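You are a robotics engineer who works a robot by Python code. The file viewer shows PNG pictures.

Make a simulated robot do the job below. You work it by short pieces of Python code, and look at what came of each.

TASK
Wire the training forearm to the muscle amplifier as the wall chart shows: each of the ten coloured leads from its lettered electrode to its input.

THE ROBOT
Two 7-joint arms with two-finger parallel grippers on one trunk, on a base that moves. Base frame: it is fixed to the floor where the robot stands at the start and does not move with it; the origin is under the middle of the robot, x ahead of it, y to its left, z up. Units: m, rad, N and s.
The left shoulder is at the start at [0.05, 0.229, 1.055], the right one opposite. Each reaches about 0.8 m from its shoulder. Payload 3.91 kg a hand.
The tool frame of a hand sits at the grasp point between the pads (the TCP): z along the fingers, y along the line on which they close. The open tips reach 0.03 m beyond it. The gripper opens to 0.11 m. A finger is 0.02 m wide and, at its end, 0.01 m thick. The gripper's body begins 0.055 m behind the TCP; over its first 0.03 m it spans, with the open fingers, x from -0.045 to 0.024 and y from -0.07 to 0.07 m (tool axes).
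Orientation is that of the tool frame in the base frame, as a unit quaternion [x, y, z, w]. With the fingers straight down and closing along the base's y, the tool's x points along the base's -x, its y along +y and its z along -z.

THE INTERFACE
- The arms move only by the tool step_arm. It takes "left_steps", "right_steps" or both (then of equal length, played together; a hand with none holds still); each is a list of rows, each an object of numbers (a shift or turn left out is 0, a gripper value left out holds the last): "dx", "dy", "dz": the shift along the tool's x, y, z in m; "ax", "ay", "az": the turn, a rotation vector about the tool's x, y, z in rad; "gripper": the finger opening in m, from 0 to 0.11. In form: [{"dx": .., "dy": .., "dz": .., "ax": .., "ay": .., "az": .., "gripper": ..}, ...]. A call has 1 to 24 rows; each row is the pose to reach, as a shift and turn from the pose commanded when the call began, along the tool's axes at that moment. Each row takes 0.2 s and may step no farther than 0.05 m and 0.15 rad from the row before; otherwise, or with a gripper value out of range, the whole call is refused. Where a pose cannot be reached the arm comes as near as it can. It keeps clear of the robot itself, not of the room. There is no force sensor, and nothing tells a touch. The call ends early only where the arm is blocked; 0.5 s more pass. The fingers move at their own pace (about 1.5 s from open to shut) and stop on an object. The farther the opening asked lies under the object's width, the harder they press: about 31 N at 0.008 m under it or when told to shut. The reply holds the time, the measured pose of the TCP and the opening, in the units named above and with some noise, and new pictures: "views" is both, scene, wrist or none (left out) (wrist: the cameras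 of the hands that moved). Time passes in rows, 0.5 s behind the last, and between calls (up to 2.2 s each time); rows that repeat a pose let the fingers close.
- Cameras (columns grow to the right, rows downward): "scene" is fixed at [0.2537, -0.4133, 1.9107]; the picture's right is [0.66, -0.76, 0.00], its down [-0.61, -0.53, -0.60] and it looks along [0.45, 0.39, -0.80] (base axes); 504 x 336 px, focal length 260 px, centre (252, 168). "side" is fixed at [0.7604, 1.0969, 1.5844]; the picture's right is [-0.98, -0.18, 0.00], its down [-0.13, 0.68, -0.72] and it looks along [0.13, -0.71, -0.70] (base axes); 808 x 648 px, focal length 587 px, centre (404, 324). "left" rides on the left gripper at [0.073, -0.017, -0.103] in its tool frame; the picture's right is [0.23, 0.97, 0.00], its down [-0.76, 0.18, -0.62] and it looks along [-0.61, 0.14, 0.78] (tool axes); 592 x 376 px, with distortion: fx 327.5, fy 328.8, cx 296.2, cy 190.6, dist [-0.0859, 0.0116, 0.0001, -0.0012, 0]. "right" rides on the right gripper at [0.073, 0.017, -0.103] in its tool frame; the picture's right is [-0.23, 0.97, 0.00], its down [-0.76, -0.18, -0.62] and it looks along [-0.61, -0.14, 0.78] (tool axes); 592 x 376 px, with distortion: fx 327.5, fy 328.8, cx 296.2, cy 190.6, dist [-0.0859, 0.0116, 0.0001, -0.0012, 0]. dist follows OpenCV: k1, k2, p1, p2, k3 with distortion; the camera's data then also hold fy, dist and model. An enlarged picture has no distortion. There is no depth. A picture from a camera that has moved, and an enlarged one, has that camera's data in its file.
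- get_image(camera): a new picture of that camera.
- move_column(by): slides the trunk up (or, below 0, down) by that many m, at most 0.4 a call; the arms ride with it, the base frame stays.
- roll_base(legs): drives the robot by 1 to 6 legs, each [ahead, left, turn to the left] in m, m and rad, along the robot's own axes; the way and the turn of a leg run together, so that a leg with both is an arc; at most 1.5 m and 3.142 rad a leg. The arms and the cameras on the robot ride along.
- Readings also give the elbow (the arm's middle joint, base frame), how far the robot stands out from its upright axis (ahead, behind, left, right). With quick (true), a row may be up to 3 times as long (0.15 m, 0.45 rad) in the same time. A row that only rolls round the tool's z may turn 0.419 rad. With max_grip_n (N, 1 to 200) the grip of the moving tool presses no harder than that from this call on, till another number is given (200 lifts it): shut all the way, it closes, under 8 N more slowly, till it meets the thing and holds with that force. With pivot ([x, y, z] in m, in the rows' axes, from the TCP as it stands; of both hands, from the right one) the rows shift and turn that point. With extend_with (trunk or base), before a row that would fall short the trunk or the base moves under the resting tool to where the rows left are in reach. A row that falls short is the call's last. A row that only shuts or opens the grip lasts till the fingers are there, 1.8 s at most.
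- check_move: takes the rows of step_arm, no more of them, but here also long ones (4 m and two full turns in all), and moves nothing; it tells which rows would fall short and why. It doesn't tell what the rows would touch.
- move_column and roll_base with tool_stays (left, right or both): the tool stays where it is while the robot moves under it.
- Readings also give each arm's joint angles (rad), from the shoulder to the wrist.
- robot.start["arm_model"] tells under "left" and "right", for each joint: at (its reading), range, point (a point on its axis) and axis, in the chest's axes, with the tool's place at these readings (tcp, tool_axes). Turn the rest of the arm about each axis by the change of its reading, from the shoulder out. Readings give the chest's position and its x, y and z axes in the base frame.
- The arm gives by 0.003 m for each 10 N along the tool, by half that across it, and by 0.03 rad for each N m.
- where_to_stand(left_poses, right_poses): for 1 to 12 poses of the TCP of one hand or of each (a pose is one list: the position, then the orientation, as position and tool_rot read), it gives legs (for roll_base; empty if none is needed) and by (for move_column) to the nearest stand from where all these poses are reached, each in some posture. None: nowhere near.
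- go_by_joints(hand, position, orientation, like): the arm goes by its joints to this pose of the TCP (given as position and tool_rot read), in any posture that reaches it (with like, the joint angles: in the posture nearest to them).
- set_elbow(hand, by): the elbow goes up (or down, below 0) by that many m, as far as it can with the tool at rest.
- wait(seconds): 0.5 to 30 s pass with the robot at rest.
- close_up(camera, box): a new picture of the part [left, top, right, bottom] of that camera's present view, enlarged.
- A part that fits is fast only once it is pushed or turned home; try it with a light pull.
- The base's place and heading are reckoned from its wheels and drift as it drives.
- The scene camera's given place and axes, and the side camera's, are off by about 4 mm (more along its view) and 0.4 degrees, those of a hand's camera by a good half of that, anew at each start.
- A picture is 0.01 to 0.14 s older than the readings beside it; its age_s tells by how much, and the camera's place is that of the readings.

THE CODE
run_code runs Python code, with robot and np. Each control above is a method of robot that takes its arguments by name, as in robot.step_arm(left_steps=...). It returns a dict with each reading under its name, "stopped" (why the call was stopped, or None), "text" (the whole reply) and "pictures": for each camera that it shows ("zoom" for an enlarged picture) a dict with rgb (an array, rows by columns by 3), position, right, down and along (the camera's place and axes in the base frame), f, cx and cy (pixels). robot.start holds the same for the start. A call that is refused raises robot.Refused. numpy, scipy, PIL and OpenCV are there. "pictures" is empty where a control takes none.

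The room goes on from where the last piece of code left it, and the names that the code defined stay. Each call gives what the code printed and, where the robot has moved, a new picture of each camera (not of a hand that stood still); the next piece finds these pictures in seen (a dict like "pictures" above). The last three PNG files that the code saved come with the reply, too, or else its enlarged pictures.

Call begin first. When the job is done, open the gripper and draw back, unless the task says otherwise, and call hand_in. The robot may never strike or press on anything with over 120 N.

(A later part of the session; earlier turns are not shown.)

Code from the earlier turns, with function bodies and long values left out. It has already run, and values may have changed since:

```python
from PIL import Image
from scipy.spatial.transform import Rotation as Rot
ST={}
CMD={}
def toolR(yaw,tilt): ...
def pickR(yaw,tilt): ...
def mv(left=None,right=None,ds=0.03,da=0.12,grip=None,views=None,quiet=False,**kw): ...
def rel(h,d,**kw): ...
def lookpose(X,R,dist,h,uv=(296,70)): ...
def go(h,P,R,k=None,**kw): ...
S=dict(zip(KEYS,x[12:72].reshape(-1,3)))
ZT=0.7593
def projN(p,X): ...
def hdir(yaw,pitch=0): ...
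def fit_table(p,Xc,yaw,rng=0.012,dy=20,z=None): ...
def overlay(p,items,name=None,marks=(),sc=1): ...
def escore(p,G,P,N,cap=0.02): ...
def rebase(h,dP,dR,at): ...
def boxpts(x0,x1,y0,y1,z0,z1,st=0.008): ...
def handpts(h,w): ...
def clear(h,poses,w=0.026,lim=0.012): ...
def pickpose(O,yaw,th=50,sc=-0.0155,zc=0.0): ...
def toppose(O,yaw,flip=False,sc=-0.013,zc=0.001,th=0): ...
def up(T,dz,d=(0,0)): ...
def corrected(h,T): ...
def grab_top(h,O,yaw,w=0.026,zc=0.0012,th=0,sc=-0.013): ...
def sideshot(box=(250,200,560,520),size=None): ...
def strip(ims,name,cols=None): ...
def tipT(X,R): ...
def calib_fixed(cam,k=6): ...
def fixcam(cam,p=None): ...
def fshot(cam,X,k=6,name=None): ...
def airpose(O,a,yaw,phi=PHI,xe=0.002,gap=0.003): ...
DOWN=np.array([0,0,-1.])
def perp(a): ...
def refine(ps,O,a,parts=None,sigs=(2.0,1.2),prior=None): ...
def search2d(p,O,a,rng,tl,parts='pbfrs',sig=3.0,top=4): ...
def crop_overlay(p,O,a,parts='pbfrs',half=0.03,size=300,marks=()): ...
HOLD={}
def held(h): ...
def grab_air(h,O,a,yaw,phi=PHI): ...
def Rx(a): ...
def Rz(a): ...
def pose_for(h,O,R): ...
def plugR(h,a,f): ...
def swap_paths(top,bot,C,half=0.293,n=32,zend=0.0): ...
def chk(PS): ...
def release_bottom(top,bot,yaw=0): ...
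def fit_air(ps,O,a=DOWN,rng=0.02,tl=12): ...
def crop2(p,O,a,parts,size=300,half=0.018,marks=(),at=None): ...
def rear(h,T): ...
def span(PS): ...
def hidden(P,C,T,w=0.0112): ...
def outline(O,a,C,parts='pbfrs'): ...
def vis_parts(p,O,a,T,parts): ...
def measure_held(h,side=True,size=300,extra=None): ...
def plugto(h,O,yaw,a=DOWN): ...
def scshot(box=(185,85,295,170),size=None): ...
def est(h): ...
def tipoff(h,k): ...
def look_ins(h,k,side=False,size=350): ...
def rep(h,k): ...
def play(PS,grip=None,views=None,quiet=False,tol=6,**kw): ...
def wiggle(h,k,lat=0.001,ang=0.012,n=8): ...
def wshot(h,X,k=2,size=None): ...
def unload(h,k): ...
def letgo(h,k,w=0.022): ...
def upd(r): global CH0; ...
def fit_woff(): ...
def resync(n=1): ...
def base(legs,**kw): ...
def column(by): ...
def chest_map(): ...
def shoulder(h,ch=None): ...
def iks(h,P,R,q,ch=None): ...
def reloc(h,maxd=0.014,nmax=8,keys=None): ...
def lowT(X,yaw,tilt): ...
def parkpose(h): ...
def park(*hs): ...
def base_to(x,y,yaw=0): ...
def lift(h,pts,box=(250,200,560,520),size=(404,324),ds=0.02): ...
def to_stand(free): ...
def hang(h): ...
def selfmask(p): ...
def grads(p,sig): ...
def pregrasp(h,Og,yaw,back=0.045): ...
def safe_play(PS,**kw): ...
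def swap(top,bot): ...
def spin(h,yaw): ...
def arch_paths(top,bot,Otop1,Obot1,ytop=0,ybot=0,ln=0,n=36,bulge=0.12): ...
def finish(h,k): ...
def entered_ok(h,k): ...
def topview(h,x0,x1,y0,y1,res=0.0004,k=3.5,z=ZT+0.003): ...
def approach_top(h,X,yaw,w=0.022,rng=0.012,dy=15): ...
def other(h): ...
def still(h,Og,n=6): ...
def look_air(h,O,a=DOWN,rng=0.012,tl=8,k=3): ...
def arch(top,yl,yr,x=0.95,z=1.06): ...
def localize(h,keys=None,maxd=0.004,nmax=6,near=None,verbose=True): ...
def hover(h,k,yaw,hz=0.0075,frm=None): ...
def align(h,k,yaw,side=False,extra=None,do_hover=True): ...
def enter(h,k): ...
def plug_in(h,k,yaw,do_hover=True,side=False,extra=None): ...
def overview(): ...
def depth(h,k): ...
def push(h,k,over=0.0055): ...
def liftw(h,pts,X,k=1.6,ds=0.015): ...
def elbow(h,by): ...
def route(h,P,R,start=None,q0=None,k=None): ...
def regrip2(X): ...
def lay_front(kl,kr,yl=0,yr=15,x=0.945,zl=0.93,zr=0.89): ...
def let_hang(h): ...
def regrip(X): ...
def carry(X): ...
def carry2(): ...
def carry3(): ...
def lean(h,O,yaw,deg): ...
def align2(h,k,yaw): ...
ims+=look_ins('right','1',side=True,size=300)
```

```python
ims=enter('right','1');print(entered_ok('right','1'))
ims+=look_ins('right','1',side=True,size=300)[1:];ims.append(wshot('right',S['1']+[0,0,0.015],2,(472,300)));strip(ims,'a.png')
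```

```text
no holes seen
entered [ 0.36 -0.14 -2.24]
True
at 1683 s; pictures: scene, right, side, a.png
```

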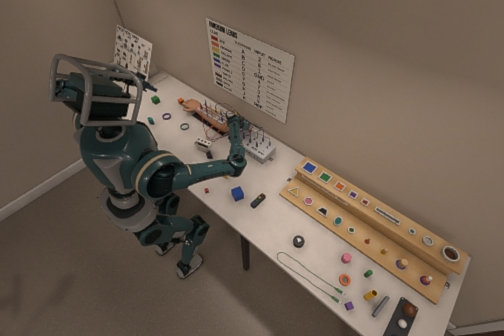

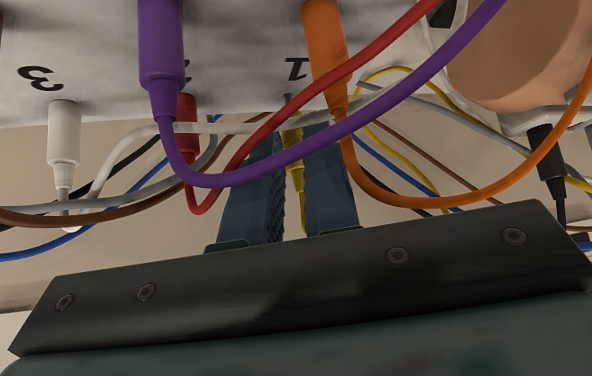

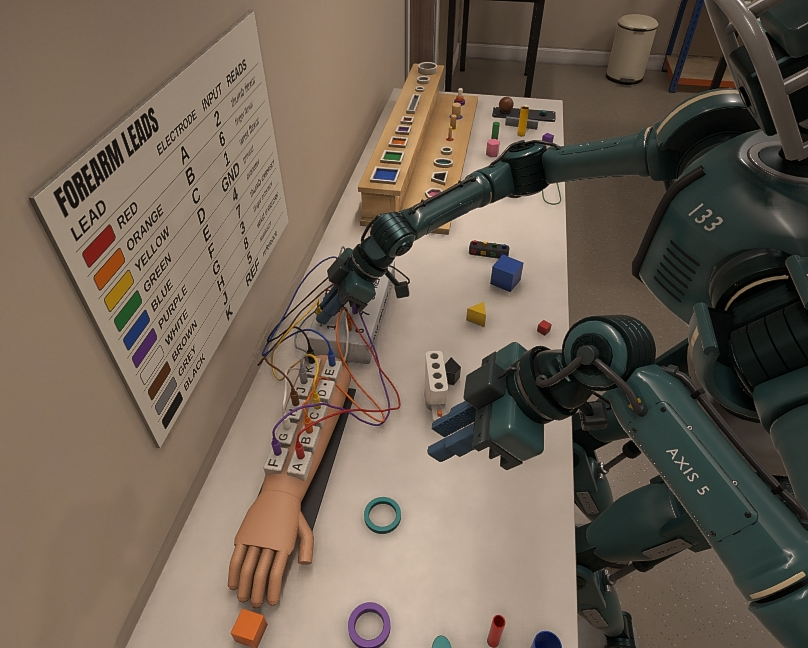

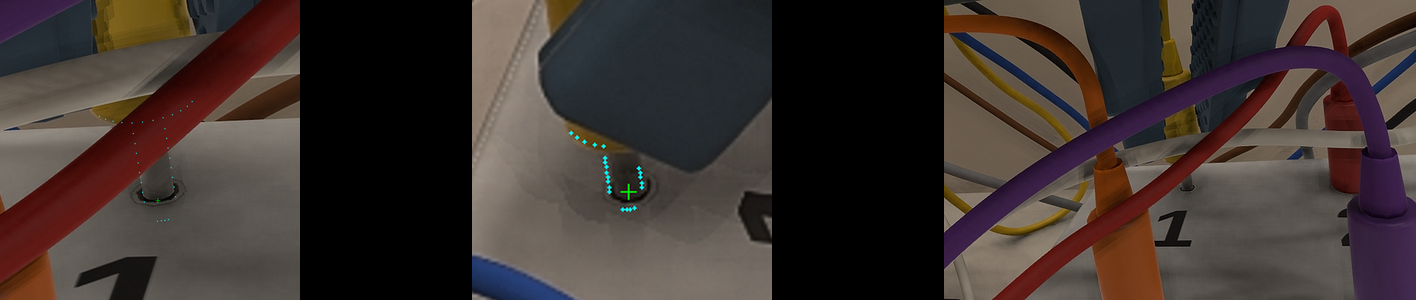

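```python
dz=push('right','1',0.0055)
ims=look_ins('right','1',side=True,size=350);ims.append(wshot('right',S['1']+[0,0,0.015],2,(550,350)));strip(ims,'a.png')
```

```text
no holes seen
push 0.0055 [  1.08   0.22 -14.1 ] -13.56 0
no holes seen
push 0.0065 [  1.08  -0.3  -14.37] -13.92 0
at 1690 s; pictures: scene, right, side, a.png
```

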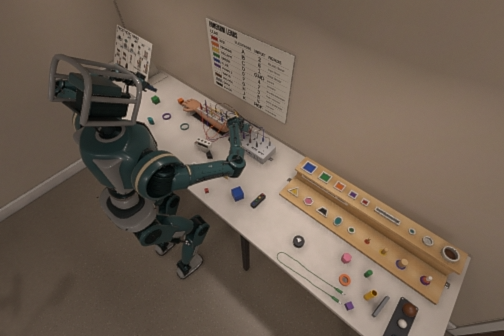

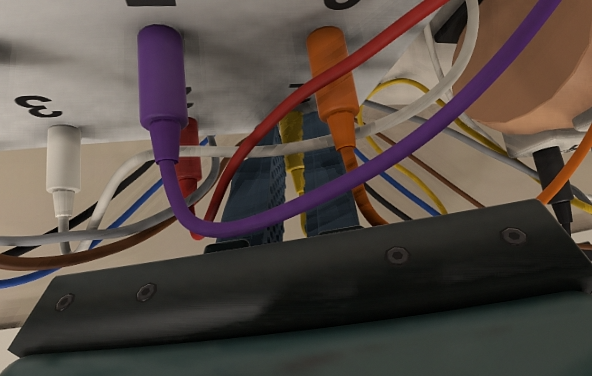

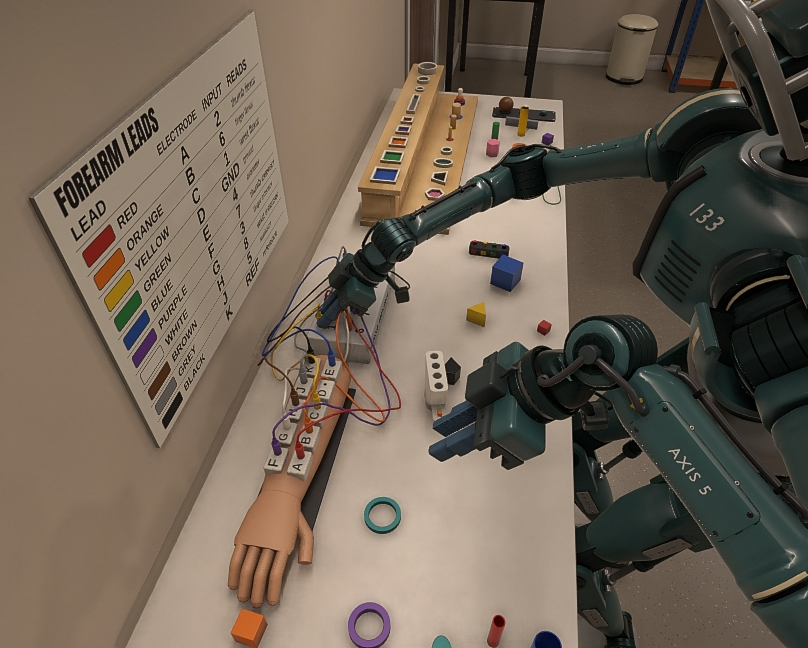

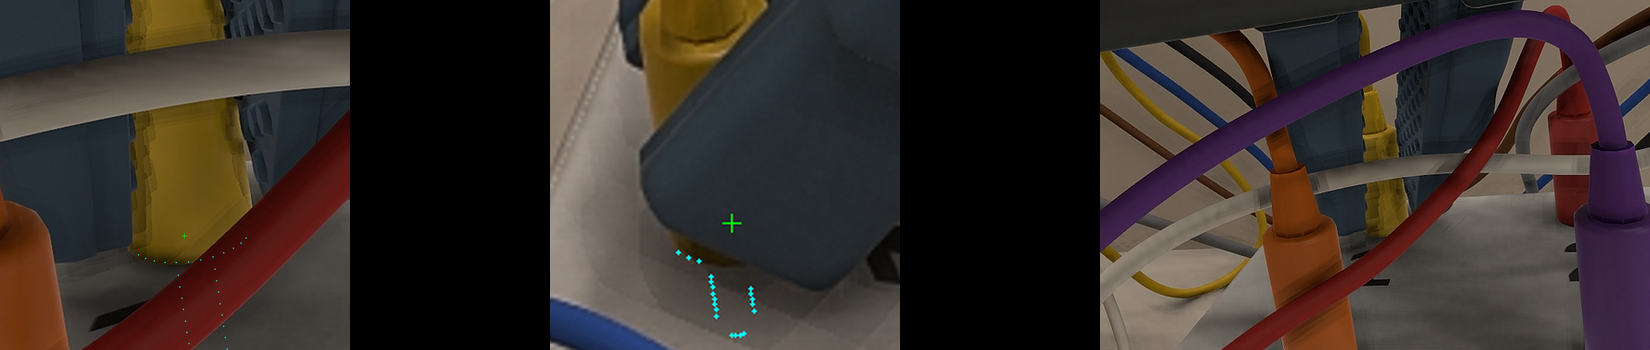

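```python
ims=unload('right','1')+letgo('right','1');ims.append(Image.fromarray(fshot('side',S['1']+[0,0,0.015],12)['rgb']).resize((374,300)));strip(ims,'a.png');overview()
```

```text
no holes seen
light pull [  0.43  -0.13 -13.36]
no holes seen
at 1701 s; pictures: scene, right, side, a.png, b.png
```

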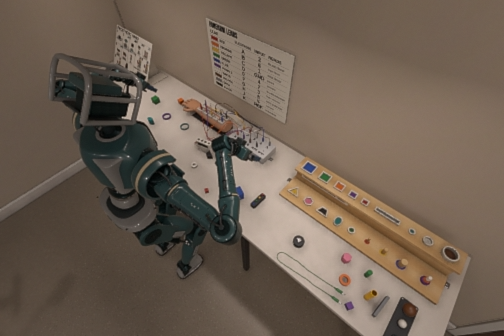

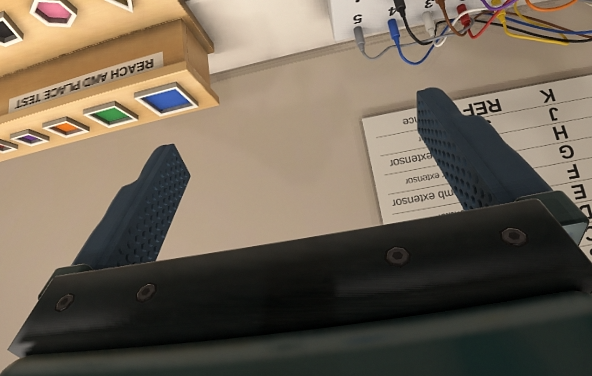

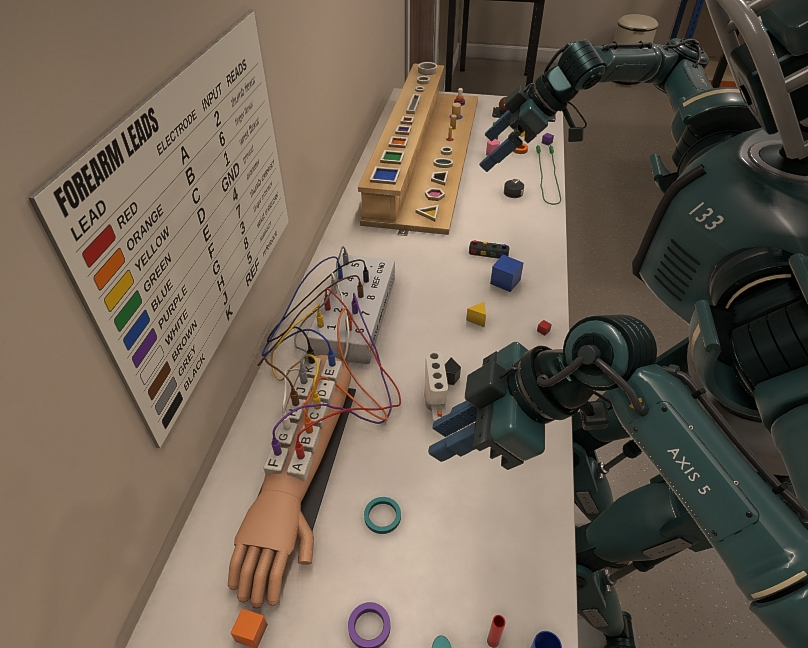

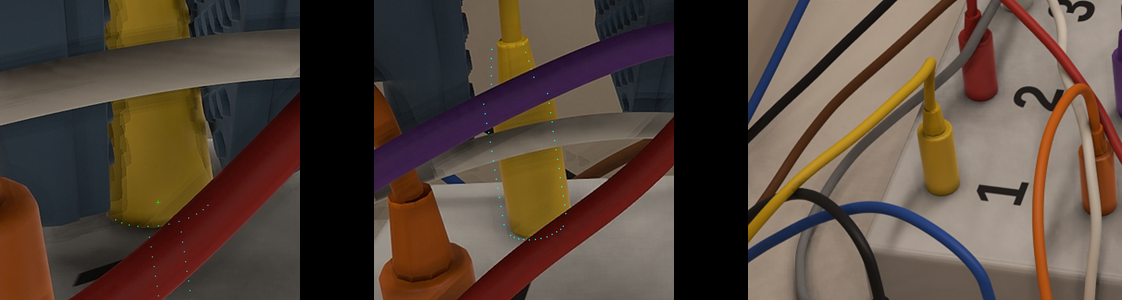

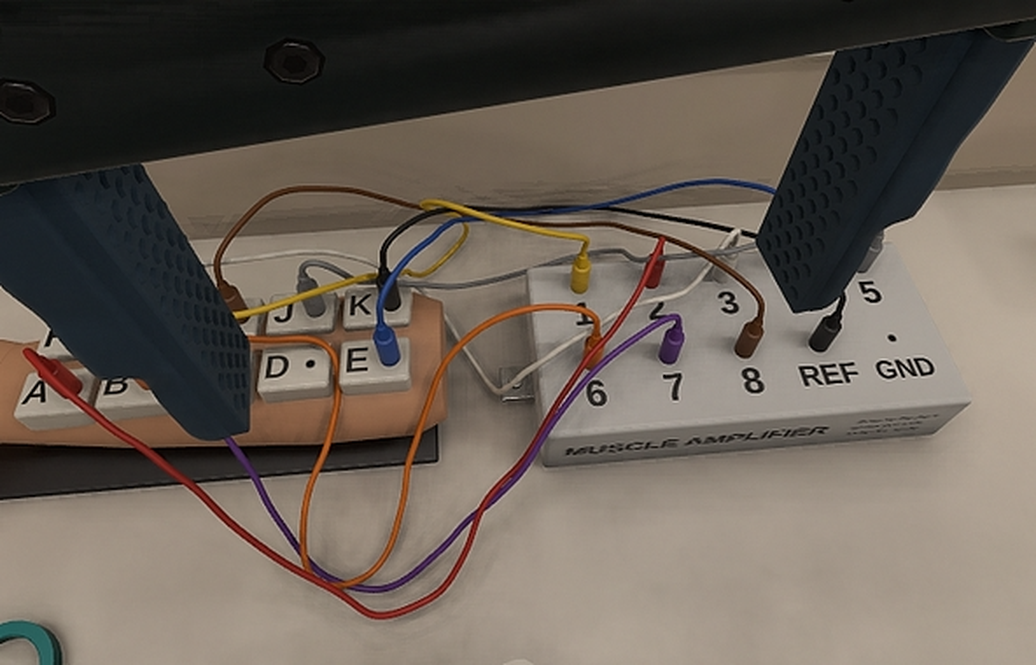

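```python
base_to(0.19,0.08)
X=np.array([0.66,-0.38,ZT])
go('right',*lookpose(X,toolR(-10,-5),0.38,'right',(296,95)),grip={'right':0.11},quiet=True)
topview('right',0.57,0.82,-0.66,-0.14,0.0004,3).save('a.png')
```

```text
base [0.1874, 0.084, -0.038] [0.1886, 0.0806, 1.1526]
at 1708 s; pictures: scene, right, left, side, a.png
```

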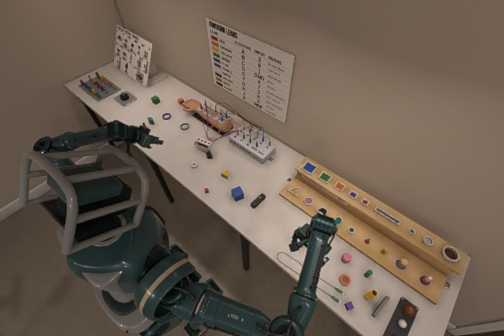

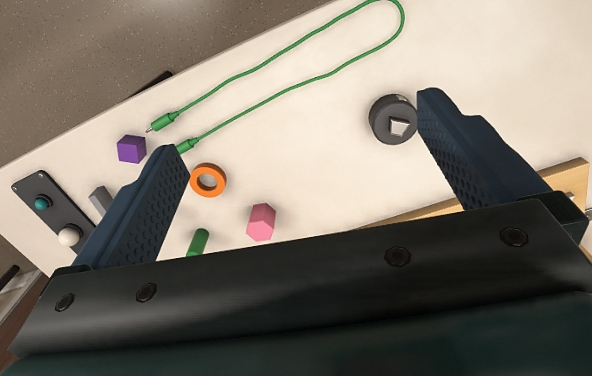

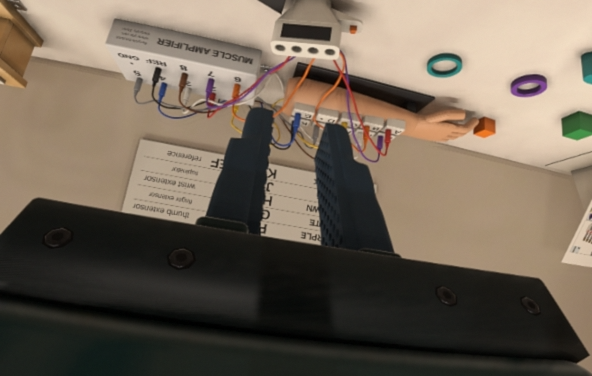

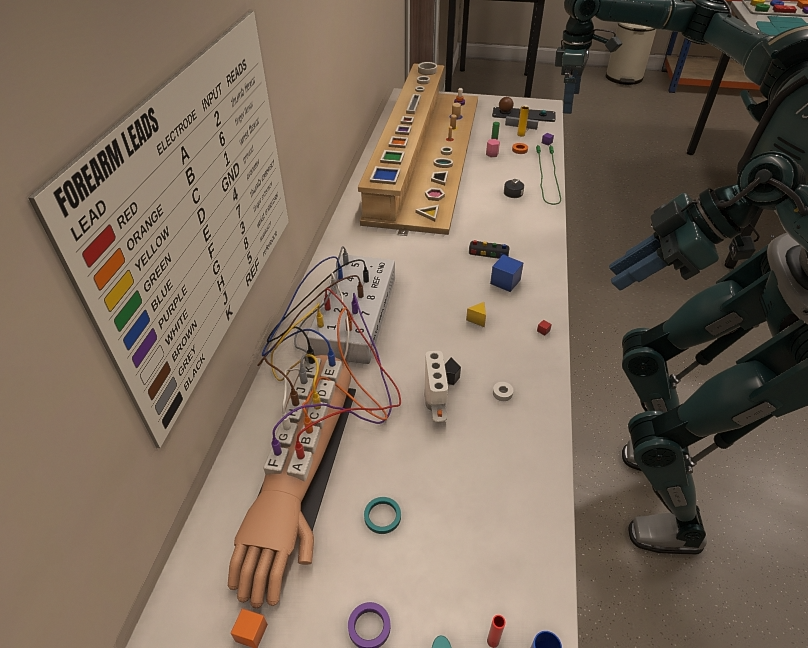

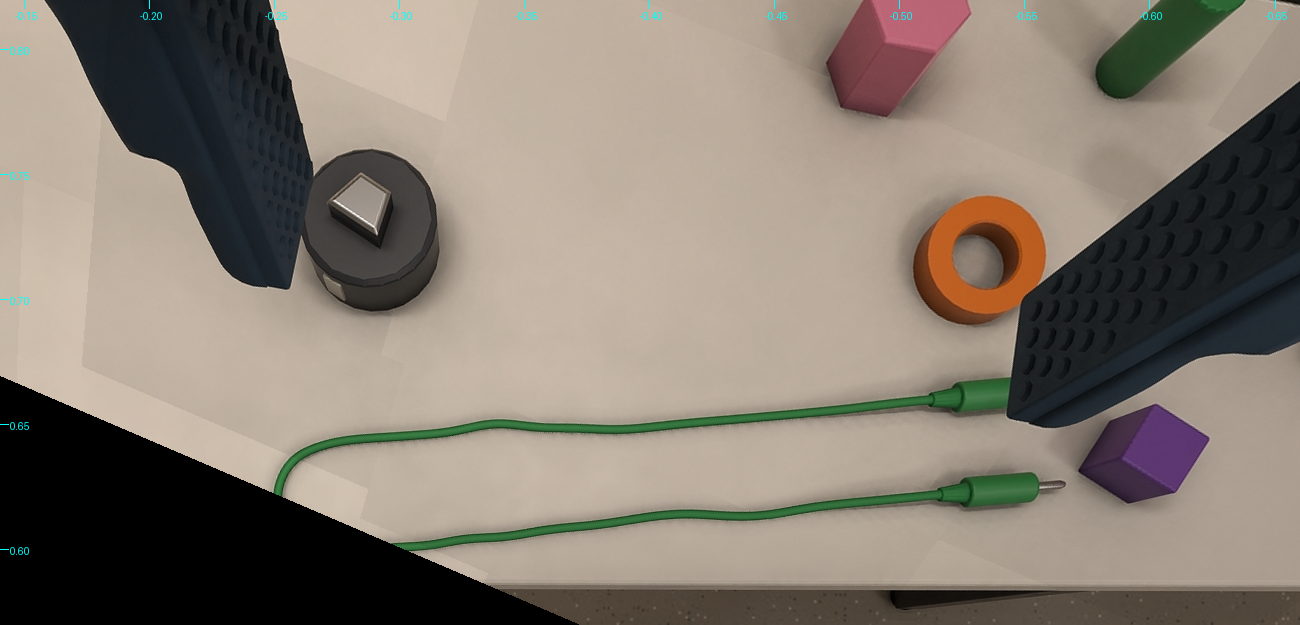

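```python
A=np.array([0.621,-0.251,ZT+0.0012]);Rg=toolR(0,0)
Tg=(A-Rg@[0,0,0.03],Rg)
go('right',*up(Tg,0.05),grip={'right':0.03},quiet=True)
topview('right',0.585,0.675,-0.31,-0.19,0.0002,3,z=ZT+0.002).save('a.png')
```

```text
at 1710 s; pictures: scene, right, side, a.png
```

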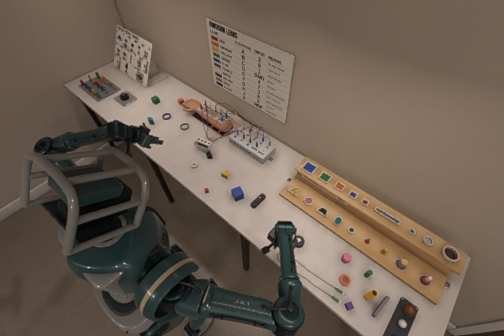

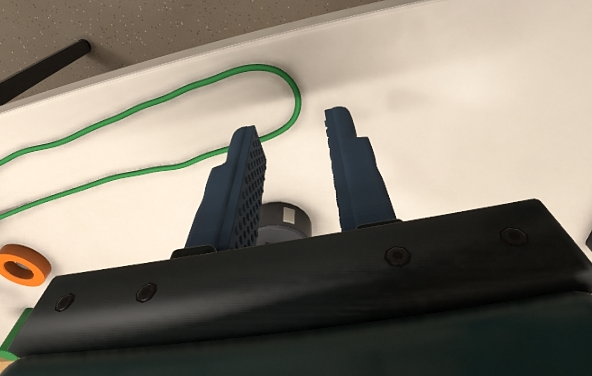

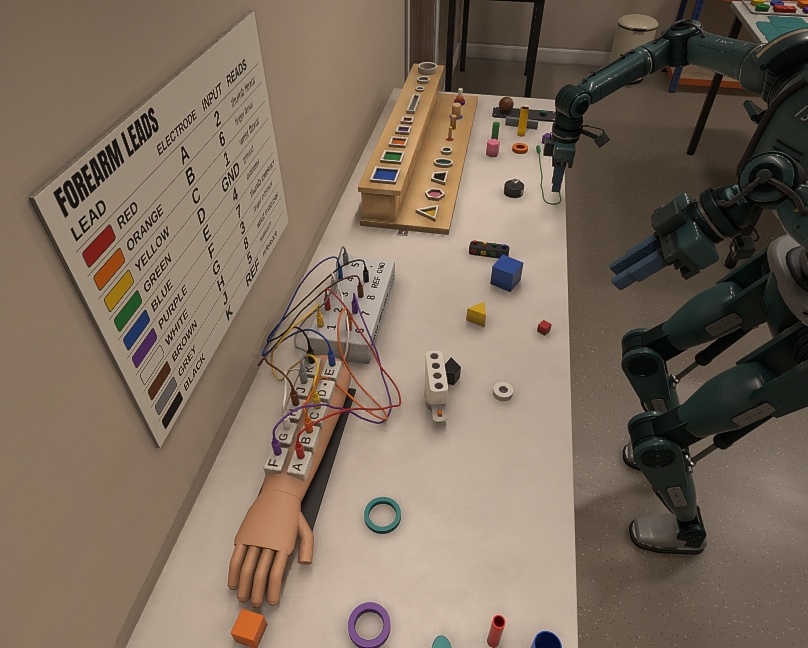

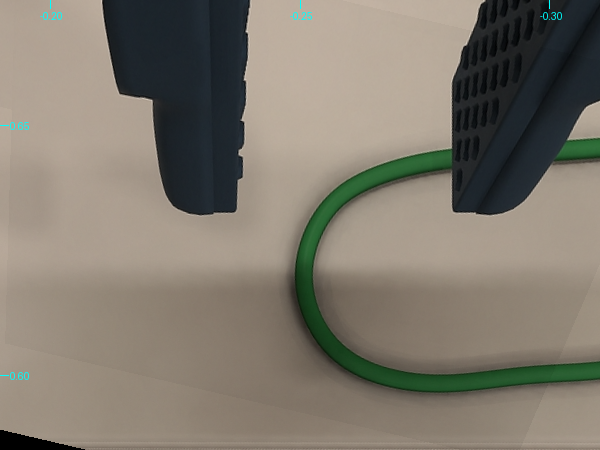

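```python
A=np.array([0.620,-0.2515,ZT+0.0007]);Tg=(A-Rg@[0,0,0.03],Rg)
mv(right=up(Tg,0.015),ds=0.015,grip={'right':0.016},quiet=True)
mv(right=corrected('right',Tg),ds=0.005,quiet=True);print(((est('right')[0]-Tg[0])*1000).round(1))
ims=[wshot('right',A,2,(600,381))]
mv(right=(CMD['right'][0]+[0.004,0.06,0],Rg),ds=0.006,quiet=True);print(((est('right')[0]-Tg[0])*1000).round(1))
ims+=[wshot('right',A+[0,0.06,0],2,(600,381)),sideshot((480,110,600,240),(352,381))];strip(ims,'a.png')
```

```text
[-0.4  0.4  0.5]
[ 3.7 60.9  1.4]
at 1715 s; pictures: scene, right, side, a.png
```

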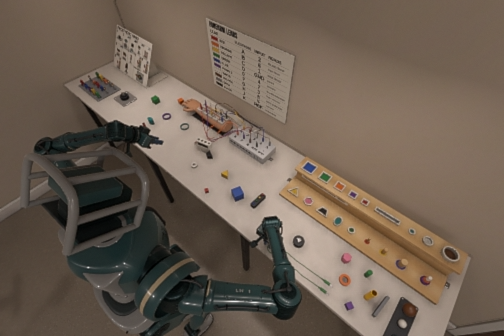

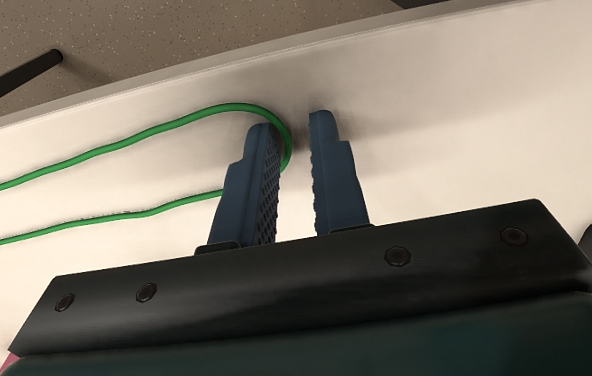

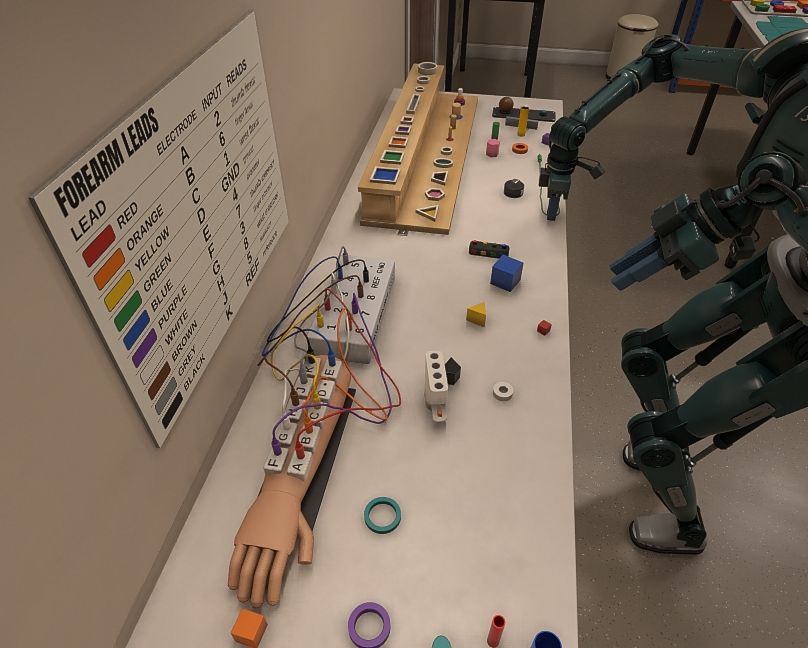

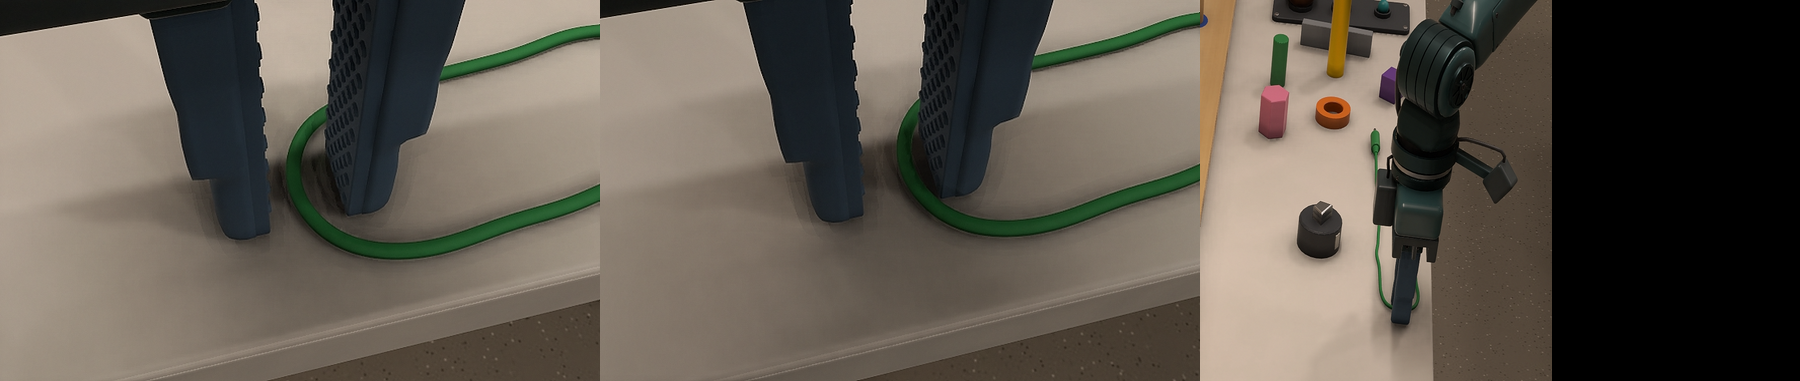

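```python
ims=[]
for x,y in [(0.632,-0.11),(0.638,-0.03),(0.641,0.05),(0.641,0.125)]:
    dz=(est('right')[0][2]-Tg[0][2])-0.0004;P=CMD['right'][0].copy();P=np.array([x,y,P[2]-np.clip(dz*0.7,-0.001,0.001)])
    mv(right=(P,Rg),ds=0.007,quiet=True);print(((est('right')[0]-[x,y,Tg[0][2]])*1000).round(1));ims.append(sideshot((450,130,610,330),(304,380)))
mv(right=(CMD['right'][0]+[0,-0.003,0.002],Rg),quiet=True);mv(right=up(CMD['right'],0.08),ds=0.02,quiet=True)
ims.append(sideshot((450,130,610,330),(304,380)));strip(ims,'c.png')
go('right',*lookpose(np.array([0.66,-0.10,ZT]),toolR(0,-5),0.36,'right',(296,80)),grip={'right':0.11},quiet=True)
topview('right',0.57,0.80,-0.32,0.14,0.0004,3).save('a.png')
```

```text
[0.4 0.  0.5]
[-0.9 -0.8  1. ]
[-0.4 -0.9 -0.1]
[-0.1 -1.6  0.2]
at 1730 s; pictures: scene, right, side, c.png, a.png
```

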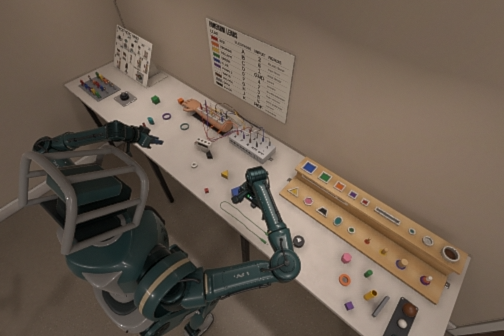

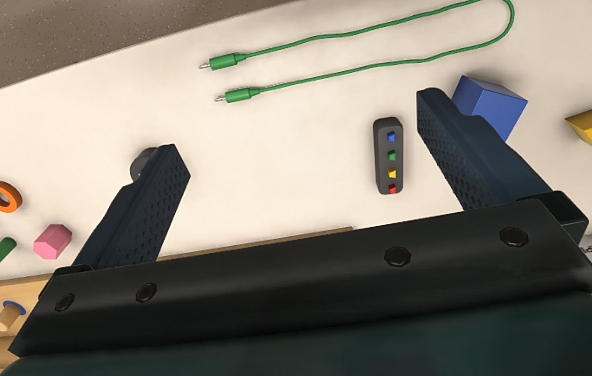

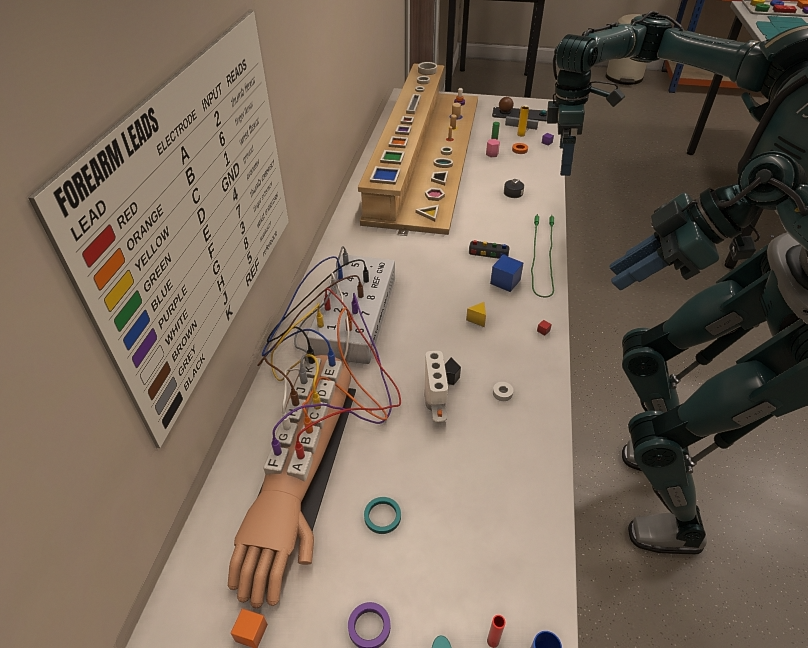

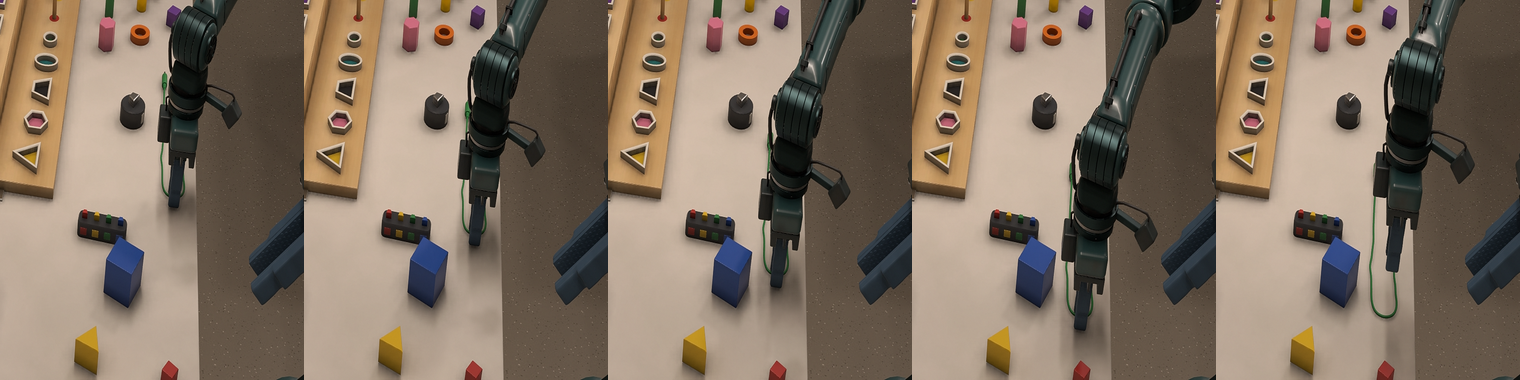

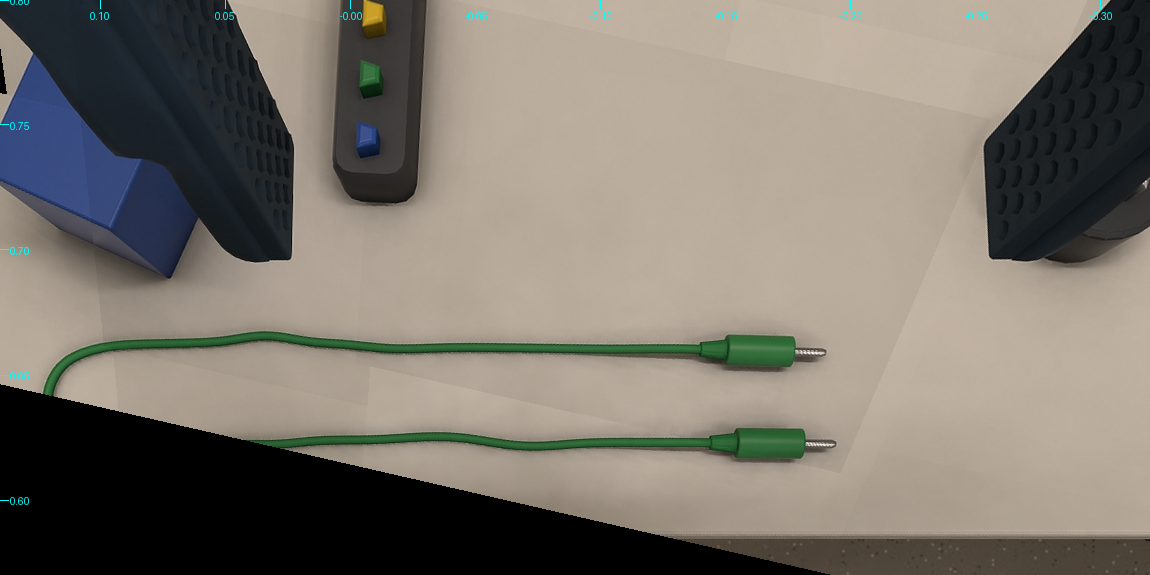

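```python
xy=np.array([0.6585,-0.164]);hd=-91
f,im=approach_top('right',xy,hd,w=0.024);im.save('c.png')
assert f[2]>0.65 and abs(f[1]-hd)<4
HOLD['right']=grab_top('right',f[0],f[1],w=0.024,zc=0.0012)
ims=lift('right',[([0.657,-0.15,0.82],pickR(-90,0)),([0.655,-0.105,0.92],pickR(-80,15)),([0.655,-0.065,1.01],pickR(-55,33)),([0.66,-0.05,1.09],pickR(-30,48))],box=(440,130,640,360),size=(300,345),ds=0.011)
strip(ims,'a.png',4);print(ST['right_width'])
```

```text
plug [ 0.6573 -0.1751  0.7652] -93.6 0.74 {}
grabbed 0.0105 [-0.6 -0.1  0.8]
0.0105
at 1745 s; pictures: scene, right, side, c.png, a.png
```

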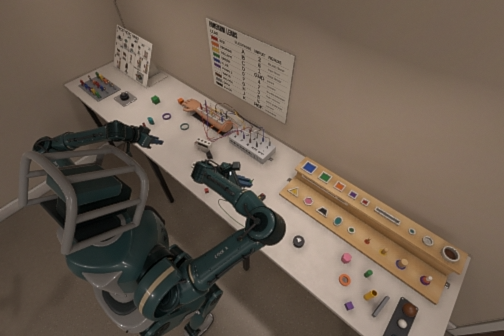

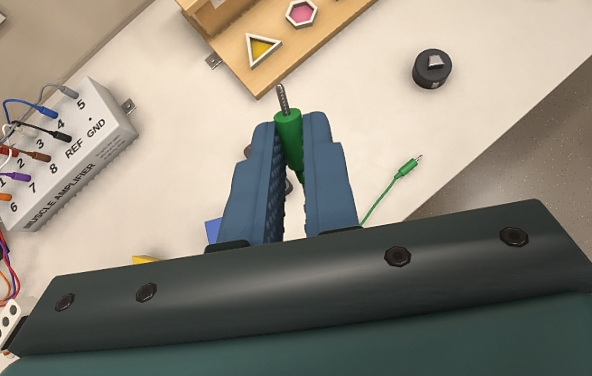

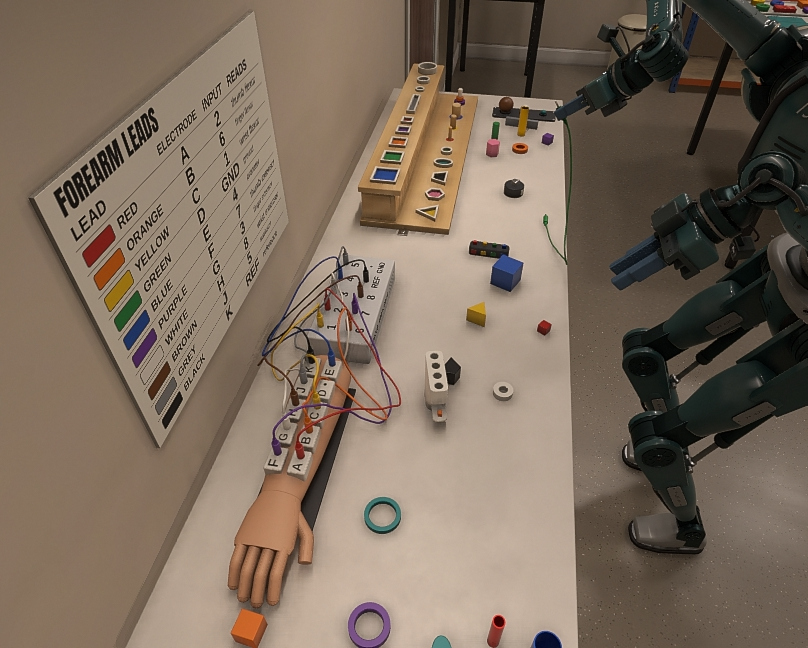

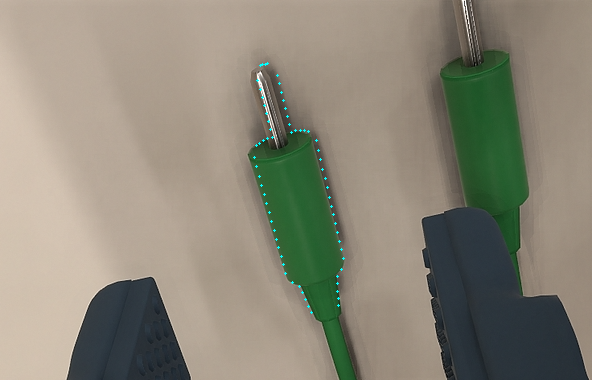

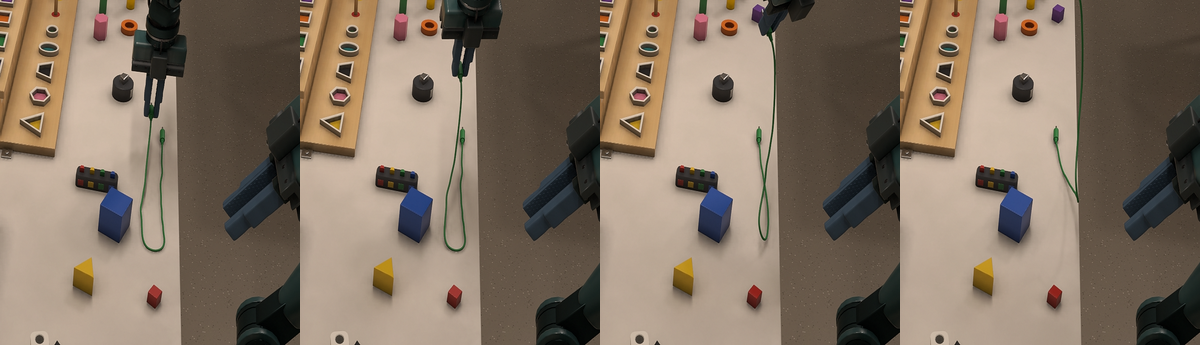

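```python
ims=lift('right',[([0.675,-0.08,1.18],pickR(0,56)),([0.69,-0.11,1.26],pickR(0,65)),([0.695,-0.13,1.31],pickR(0,72)),([0.695,-0.13,1.36],pickR(0,80)),([0.70,-0.13,1.45],pickR(0,90))],box=(440,130,640,360),size=(260,300),ds=0.009)
strip(ims,'c.png');carry2()
```

```text
base [0.4093, 0.3933, -0.043] [0.4093, 0.395, 1.1539]
left reloc ['D', 'GND'] [ 2.9  5.2 -0.1  0.1  0.   5.6] res 0.0
left reloc ['D', 'GND'] [ 0.4 -0.1 -0.3  0.1 -0.2 -0.2] res 0.0
at 1771 s; pictures: scene, right, left, side, c.png
```

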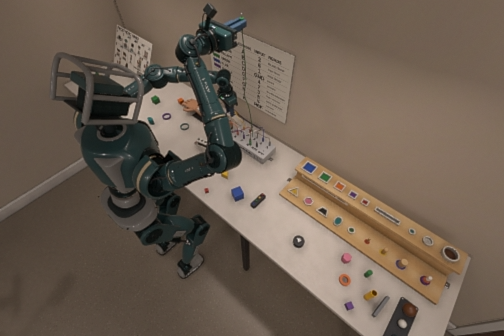

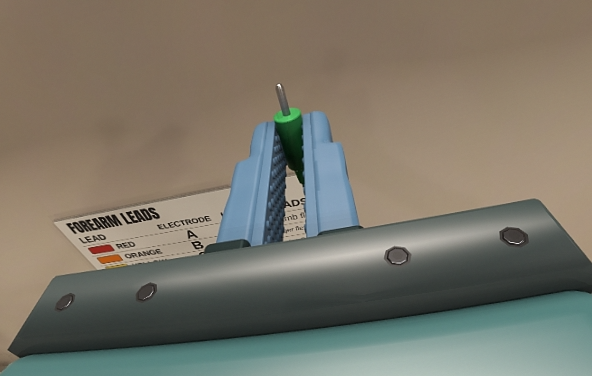

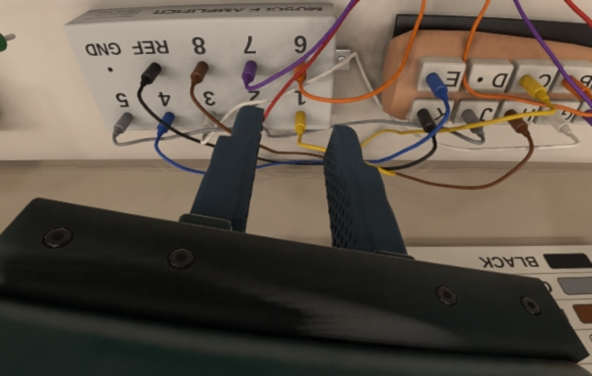

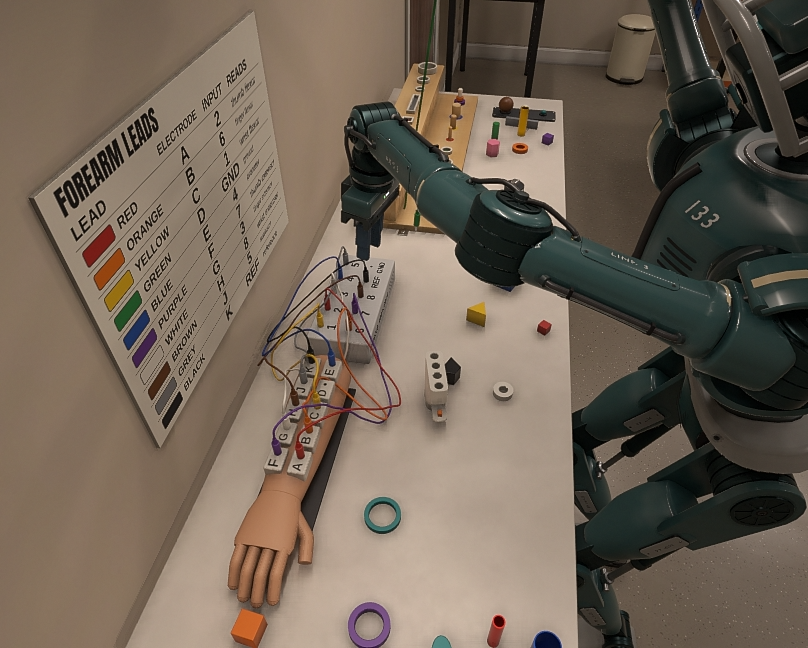

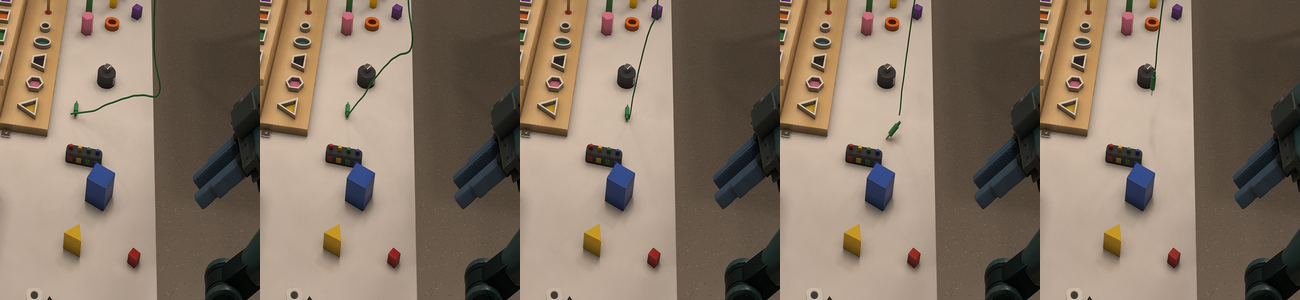

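```python
upd(robot.wait(seconds=6));carry3();ims=regrip('right');print(ST['left_width'],ST['right_width'])
ims+=arch('left',S['D'][1]+0.01,S['GND'][1]-0.0);strip(ims,'a.png')
```

```text
air [0.8843 0.4164 0.9386] [ 0.006 -0.006 -1.   ] score 0.82 0.93
air [0.8843 0.4164 0.9386] [ 0.007 -0.005 -1.   ] score 0.82 0.93
clear {}
before closing [ 7.8 -0.5 35.6] [ 0.642 -0.     0.767]
width 0.0106
left held [ 7.6  0.1 35.5] [0.627 0.001 0.779] tip moved [0.4 0.1 0.2] score 0.71 [33]
right elbow [0.7367, 0.1377, 1.0441] [ 1.24  0.1  -2.02  1.98 -0.38 -2.    1.88] [-1.3  0.4 -0.6]
air [0.8852 0.4185 0.9378] [-0.027 -0.007 -1.   ] score 0.88 0.95
air [0.8852 0.4185 0.9378] [-0.027 -0.006 -1.   ] score 0.88 0.95
clear {}
before closing [ 8.5 -1.  36.4] [0.646 0.002 0.763]
width 0.0103
right held [ 8.5  0.3 37.2] [0.648 0.004 0.762] tip moved [ 0.2  0.5 -0.6] score 0.82 [34, 42]
0.0106 0.0103
Traceback (most recent call last):
  File "code168", line 2, in <module>
    ims+=arch('left',S['D'][1]+0.01,S['GND'][1]-0.0);strip(ims,'a.png')
         ~~~~^^^^^^^^^^^^^^^^^^^^^^^^^^^^^^^^^^^^^^^
  File "code84", line 3, in arch
    PS=arch_paths(top,bot,tg[top],tg[bot],yw[top],yw[bot],0)
  File "code70", line 6, in arch_paths
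    Ot=CMD[top][0]+CMD[top][1]@HOLD[top][0];Ob=CMD[bot][0]+CMD[bot][1]@HOLD[bot][0];Rb0=CMD[bot][1];Rb1=plugR(bot,lean(ln),hdir(ybot));rv=Rot.from_matrix(Rb1@Rb0.T).as_rotvec()
                                                                                                                  ~~~~^^^^
TypeError: lean() missing 3 required positional arguments: 'O', 'yaw', and 'deg'
at 1832 s; pictures: scene, right, left, side, a.png
```

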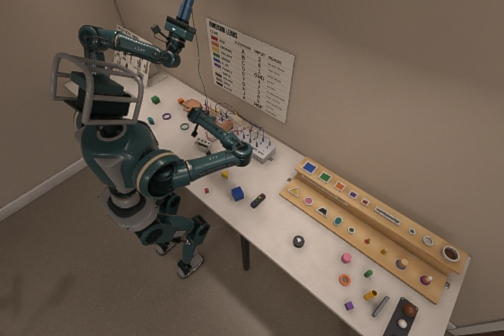

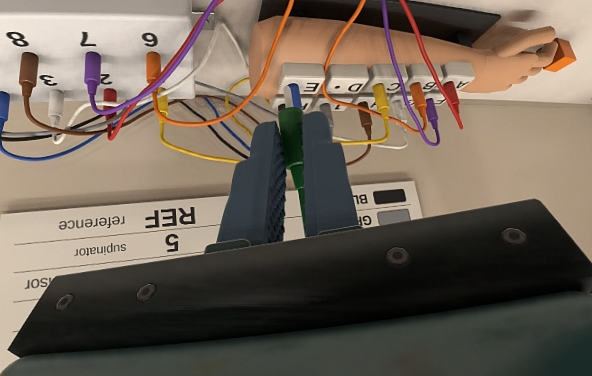

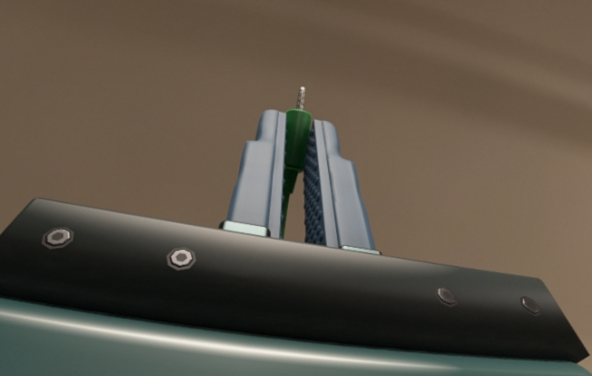

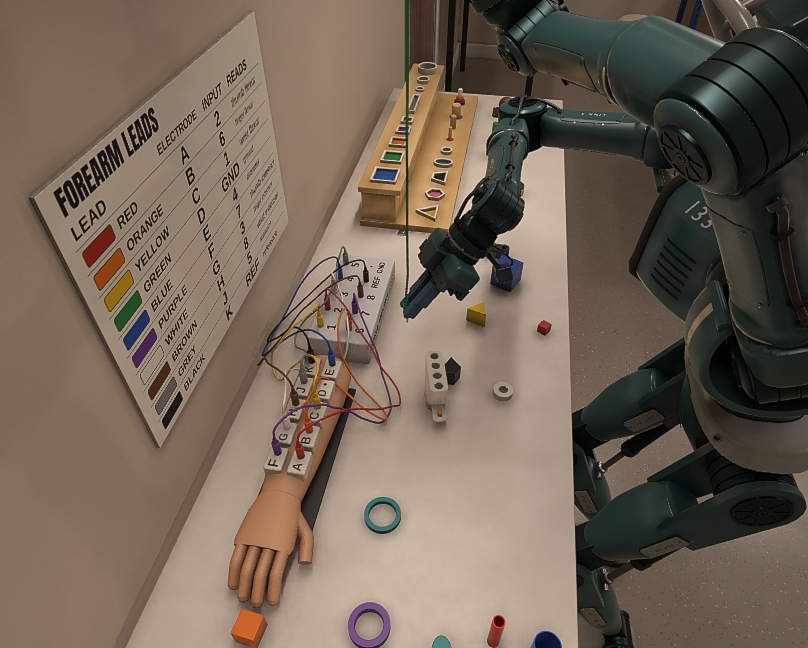

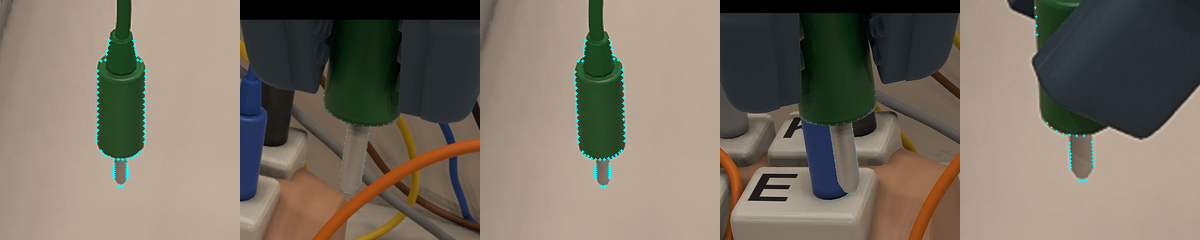

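```python
leanpose=lean
def lean(deg): return Rot.from_euler('y',deg,degrees=True).as_matrix()@DOWN
ims=arch('left',S['D'][1]+0.01,S['GND'][1]);ims.append(sideshot((230,130,500,460),(360,440)));strip(ims,'a.png')
```

```text
left held [ 7.4  0.3 34.8] [0.638 0.016 0.77 ] tip moved [-0.6  0.1  0.6] score 0.71 [33, 33]
at 1844 s; pictures: scene, right, left, side, a.png
```

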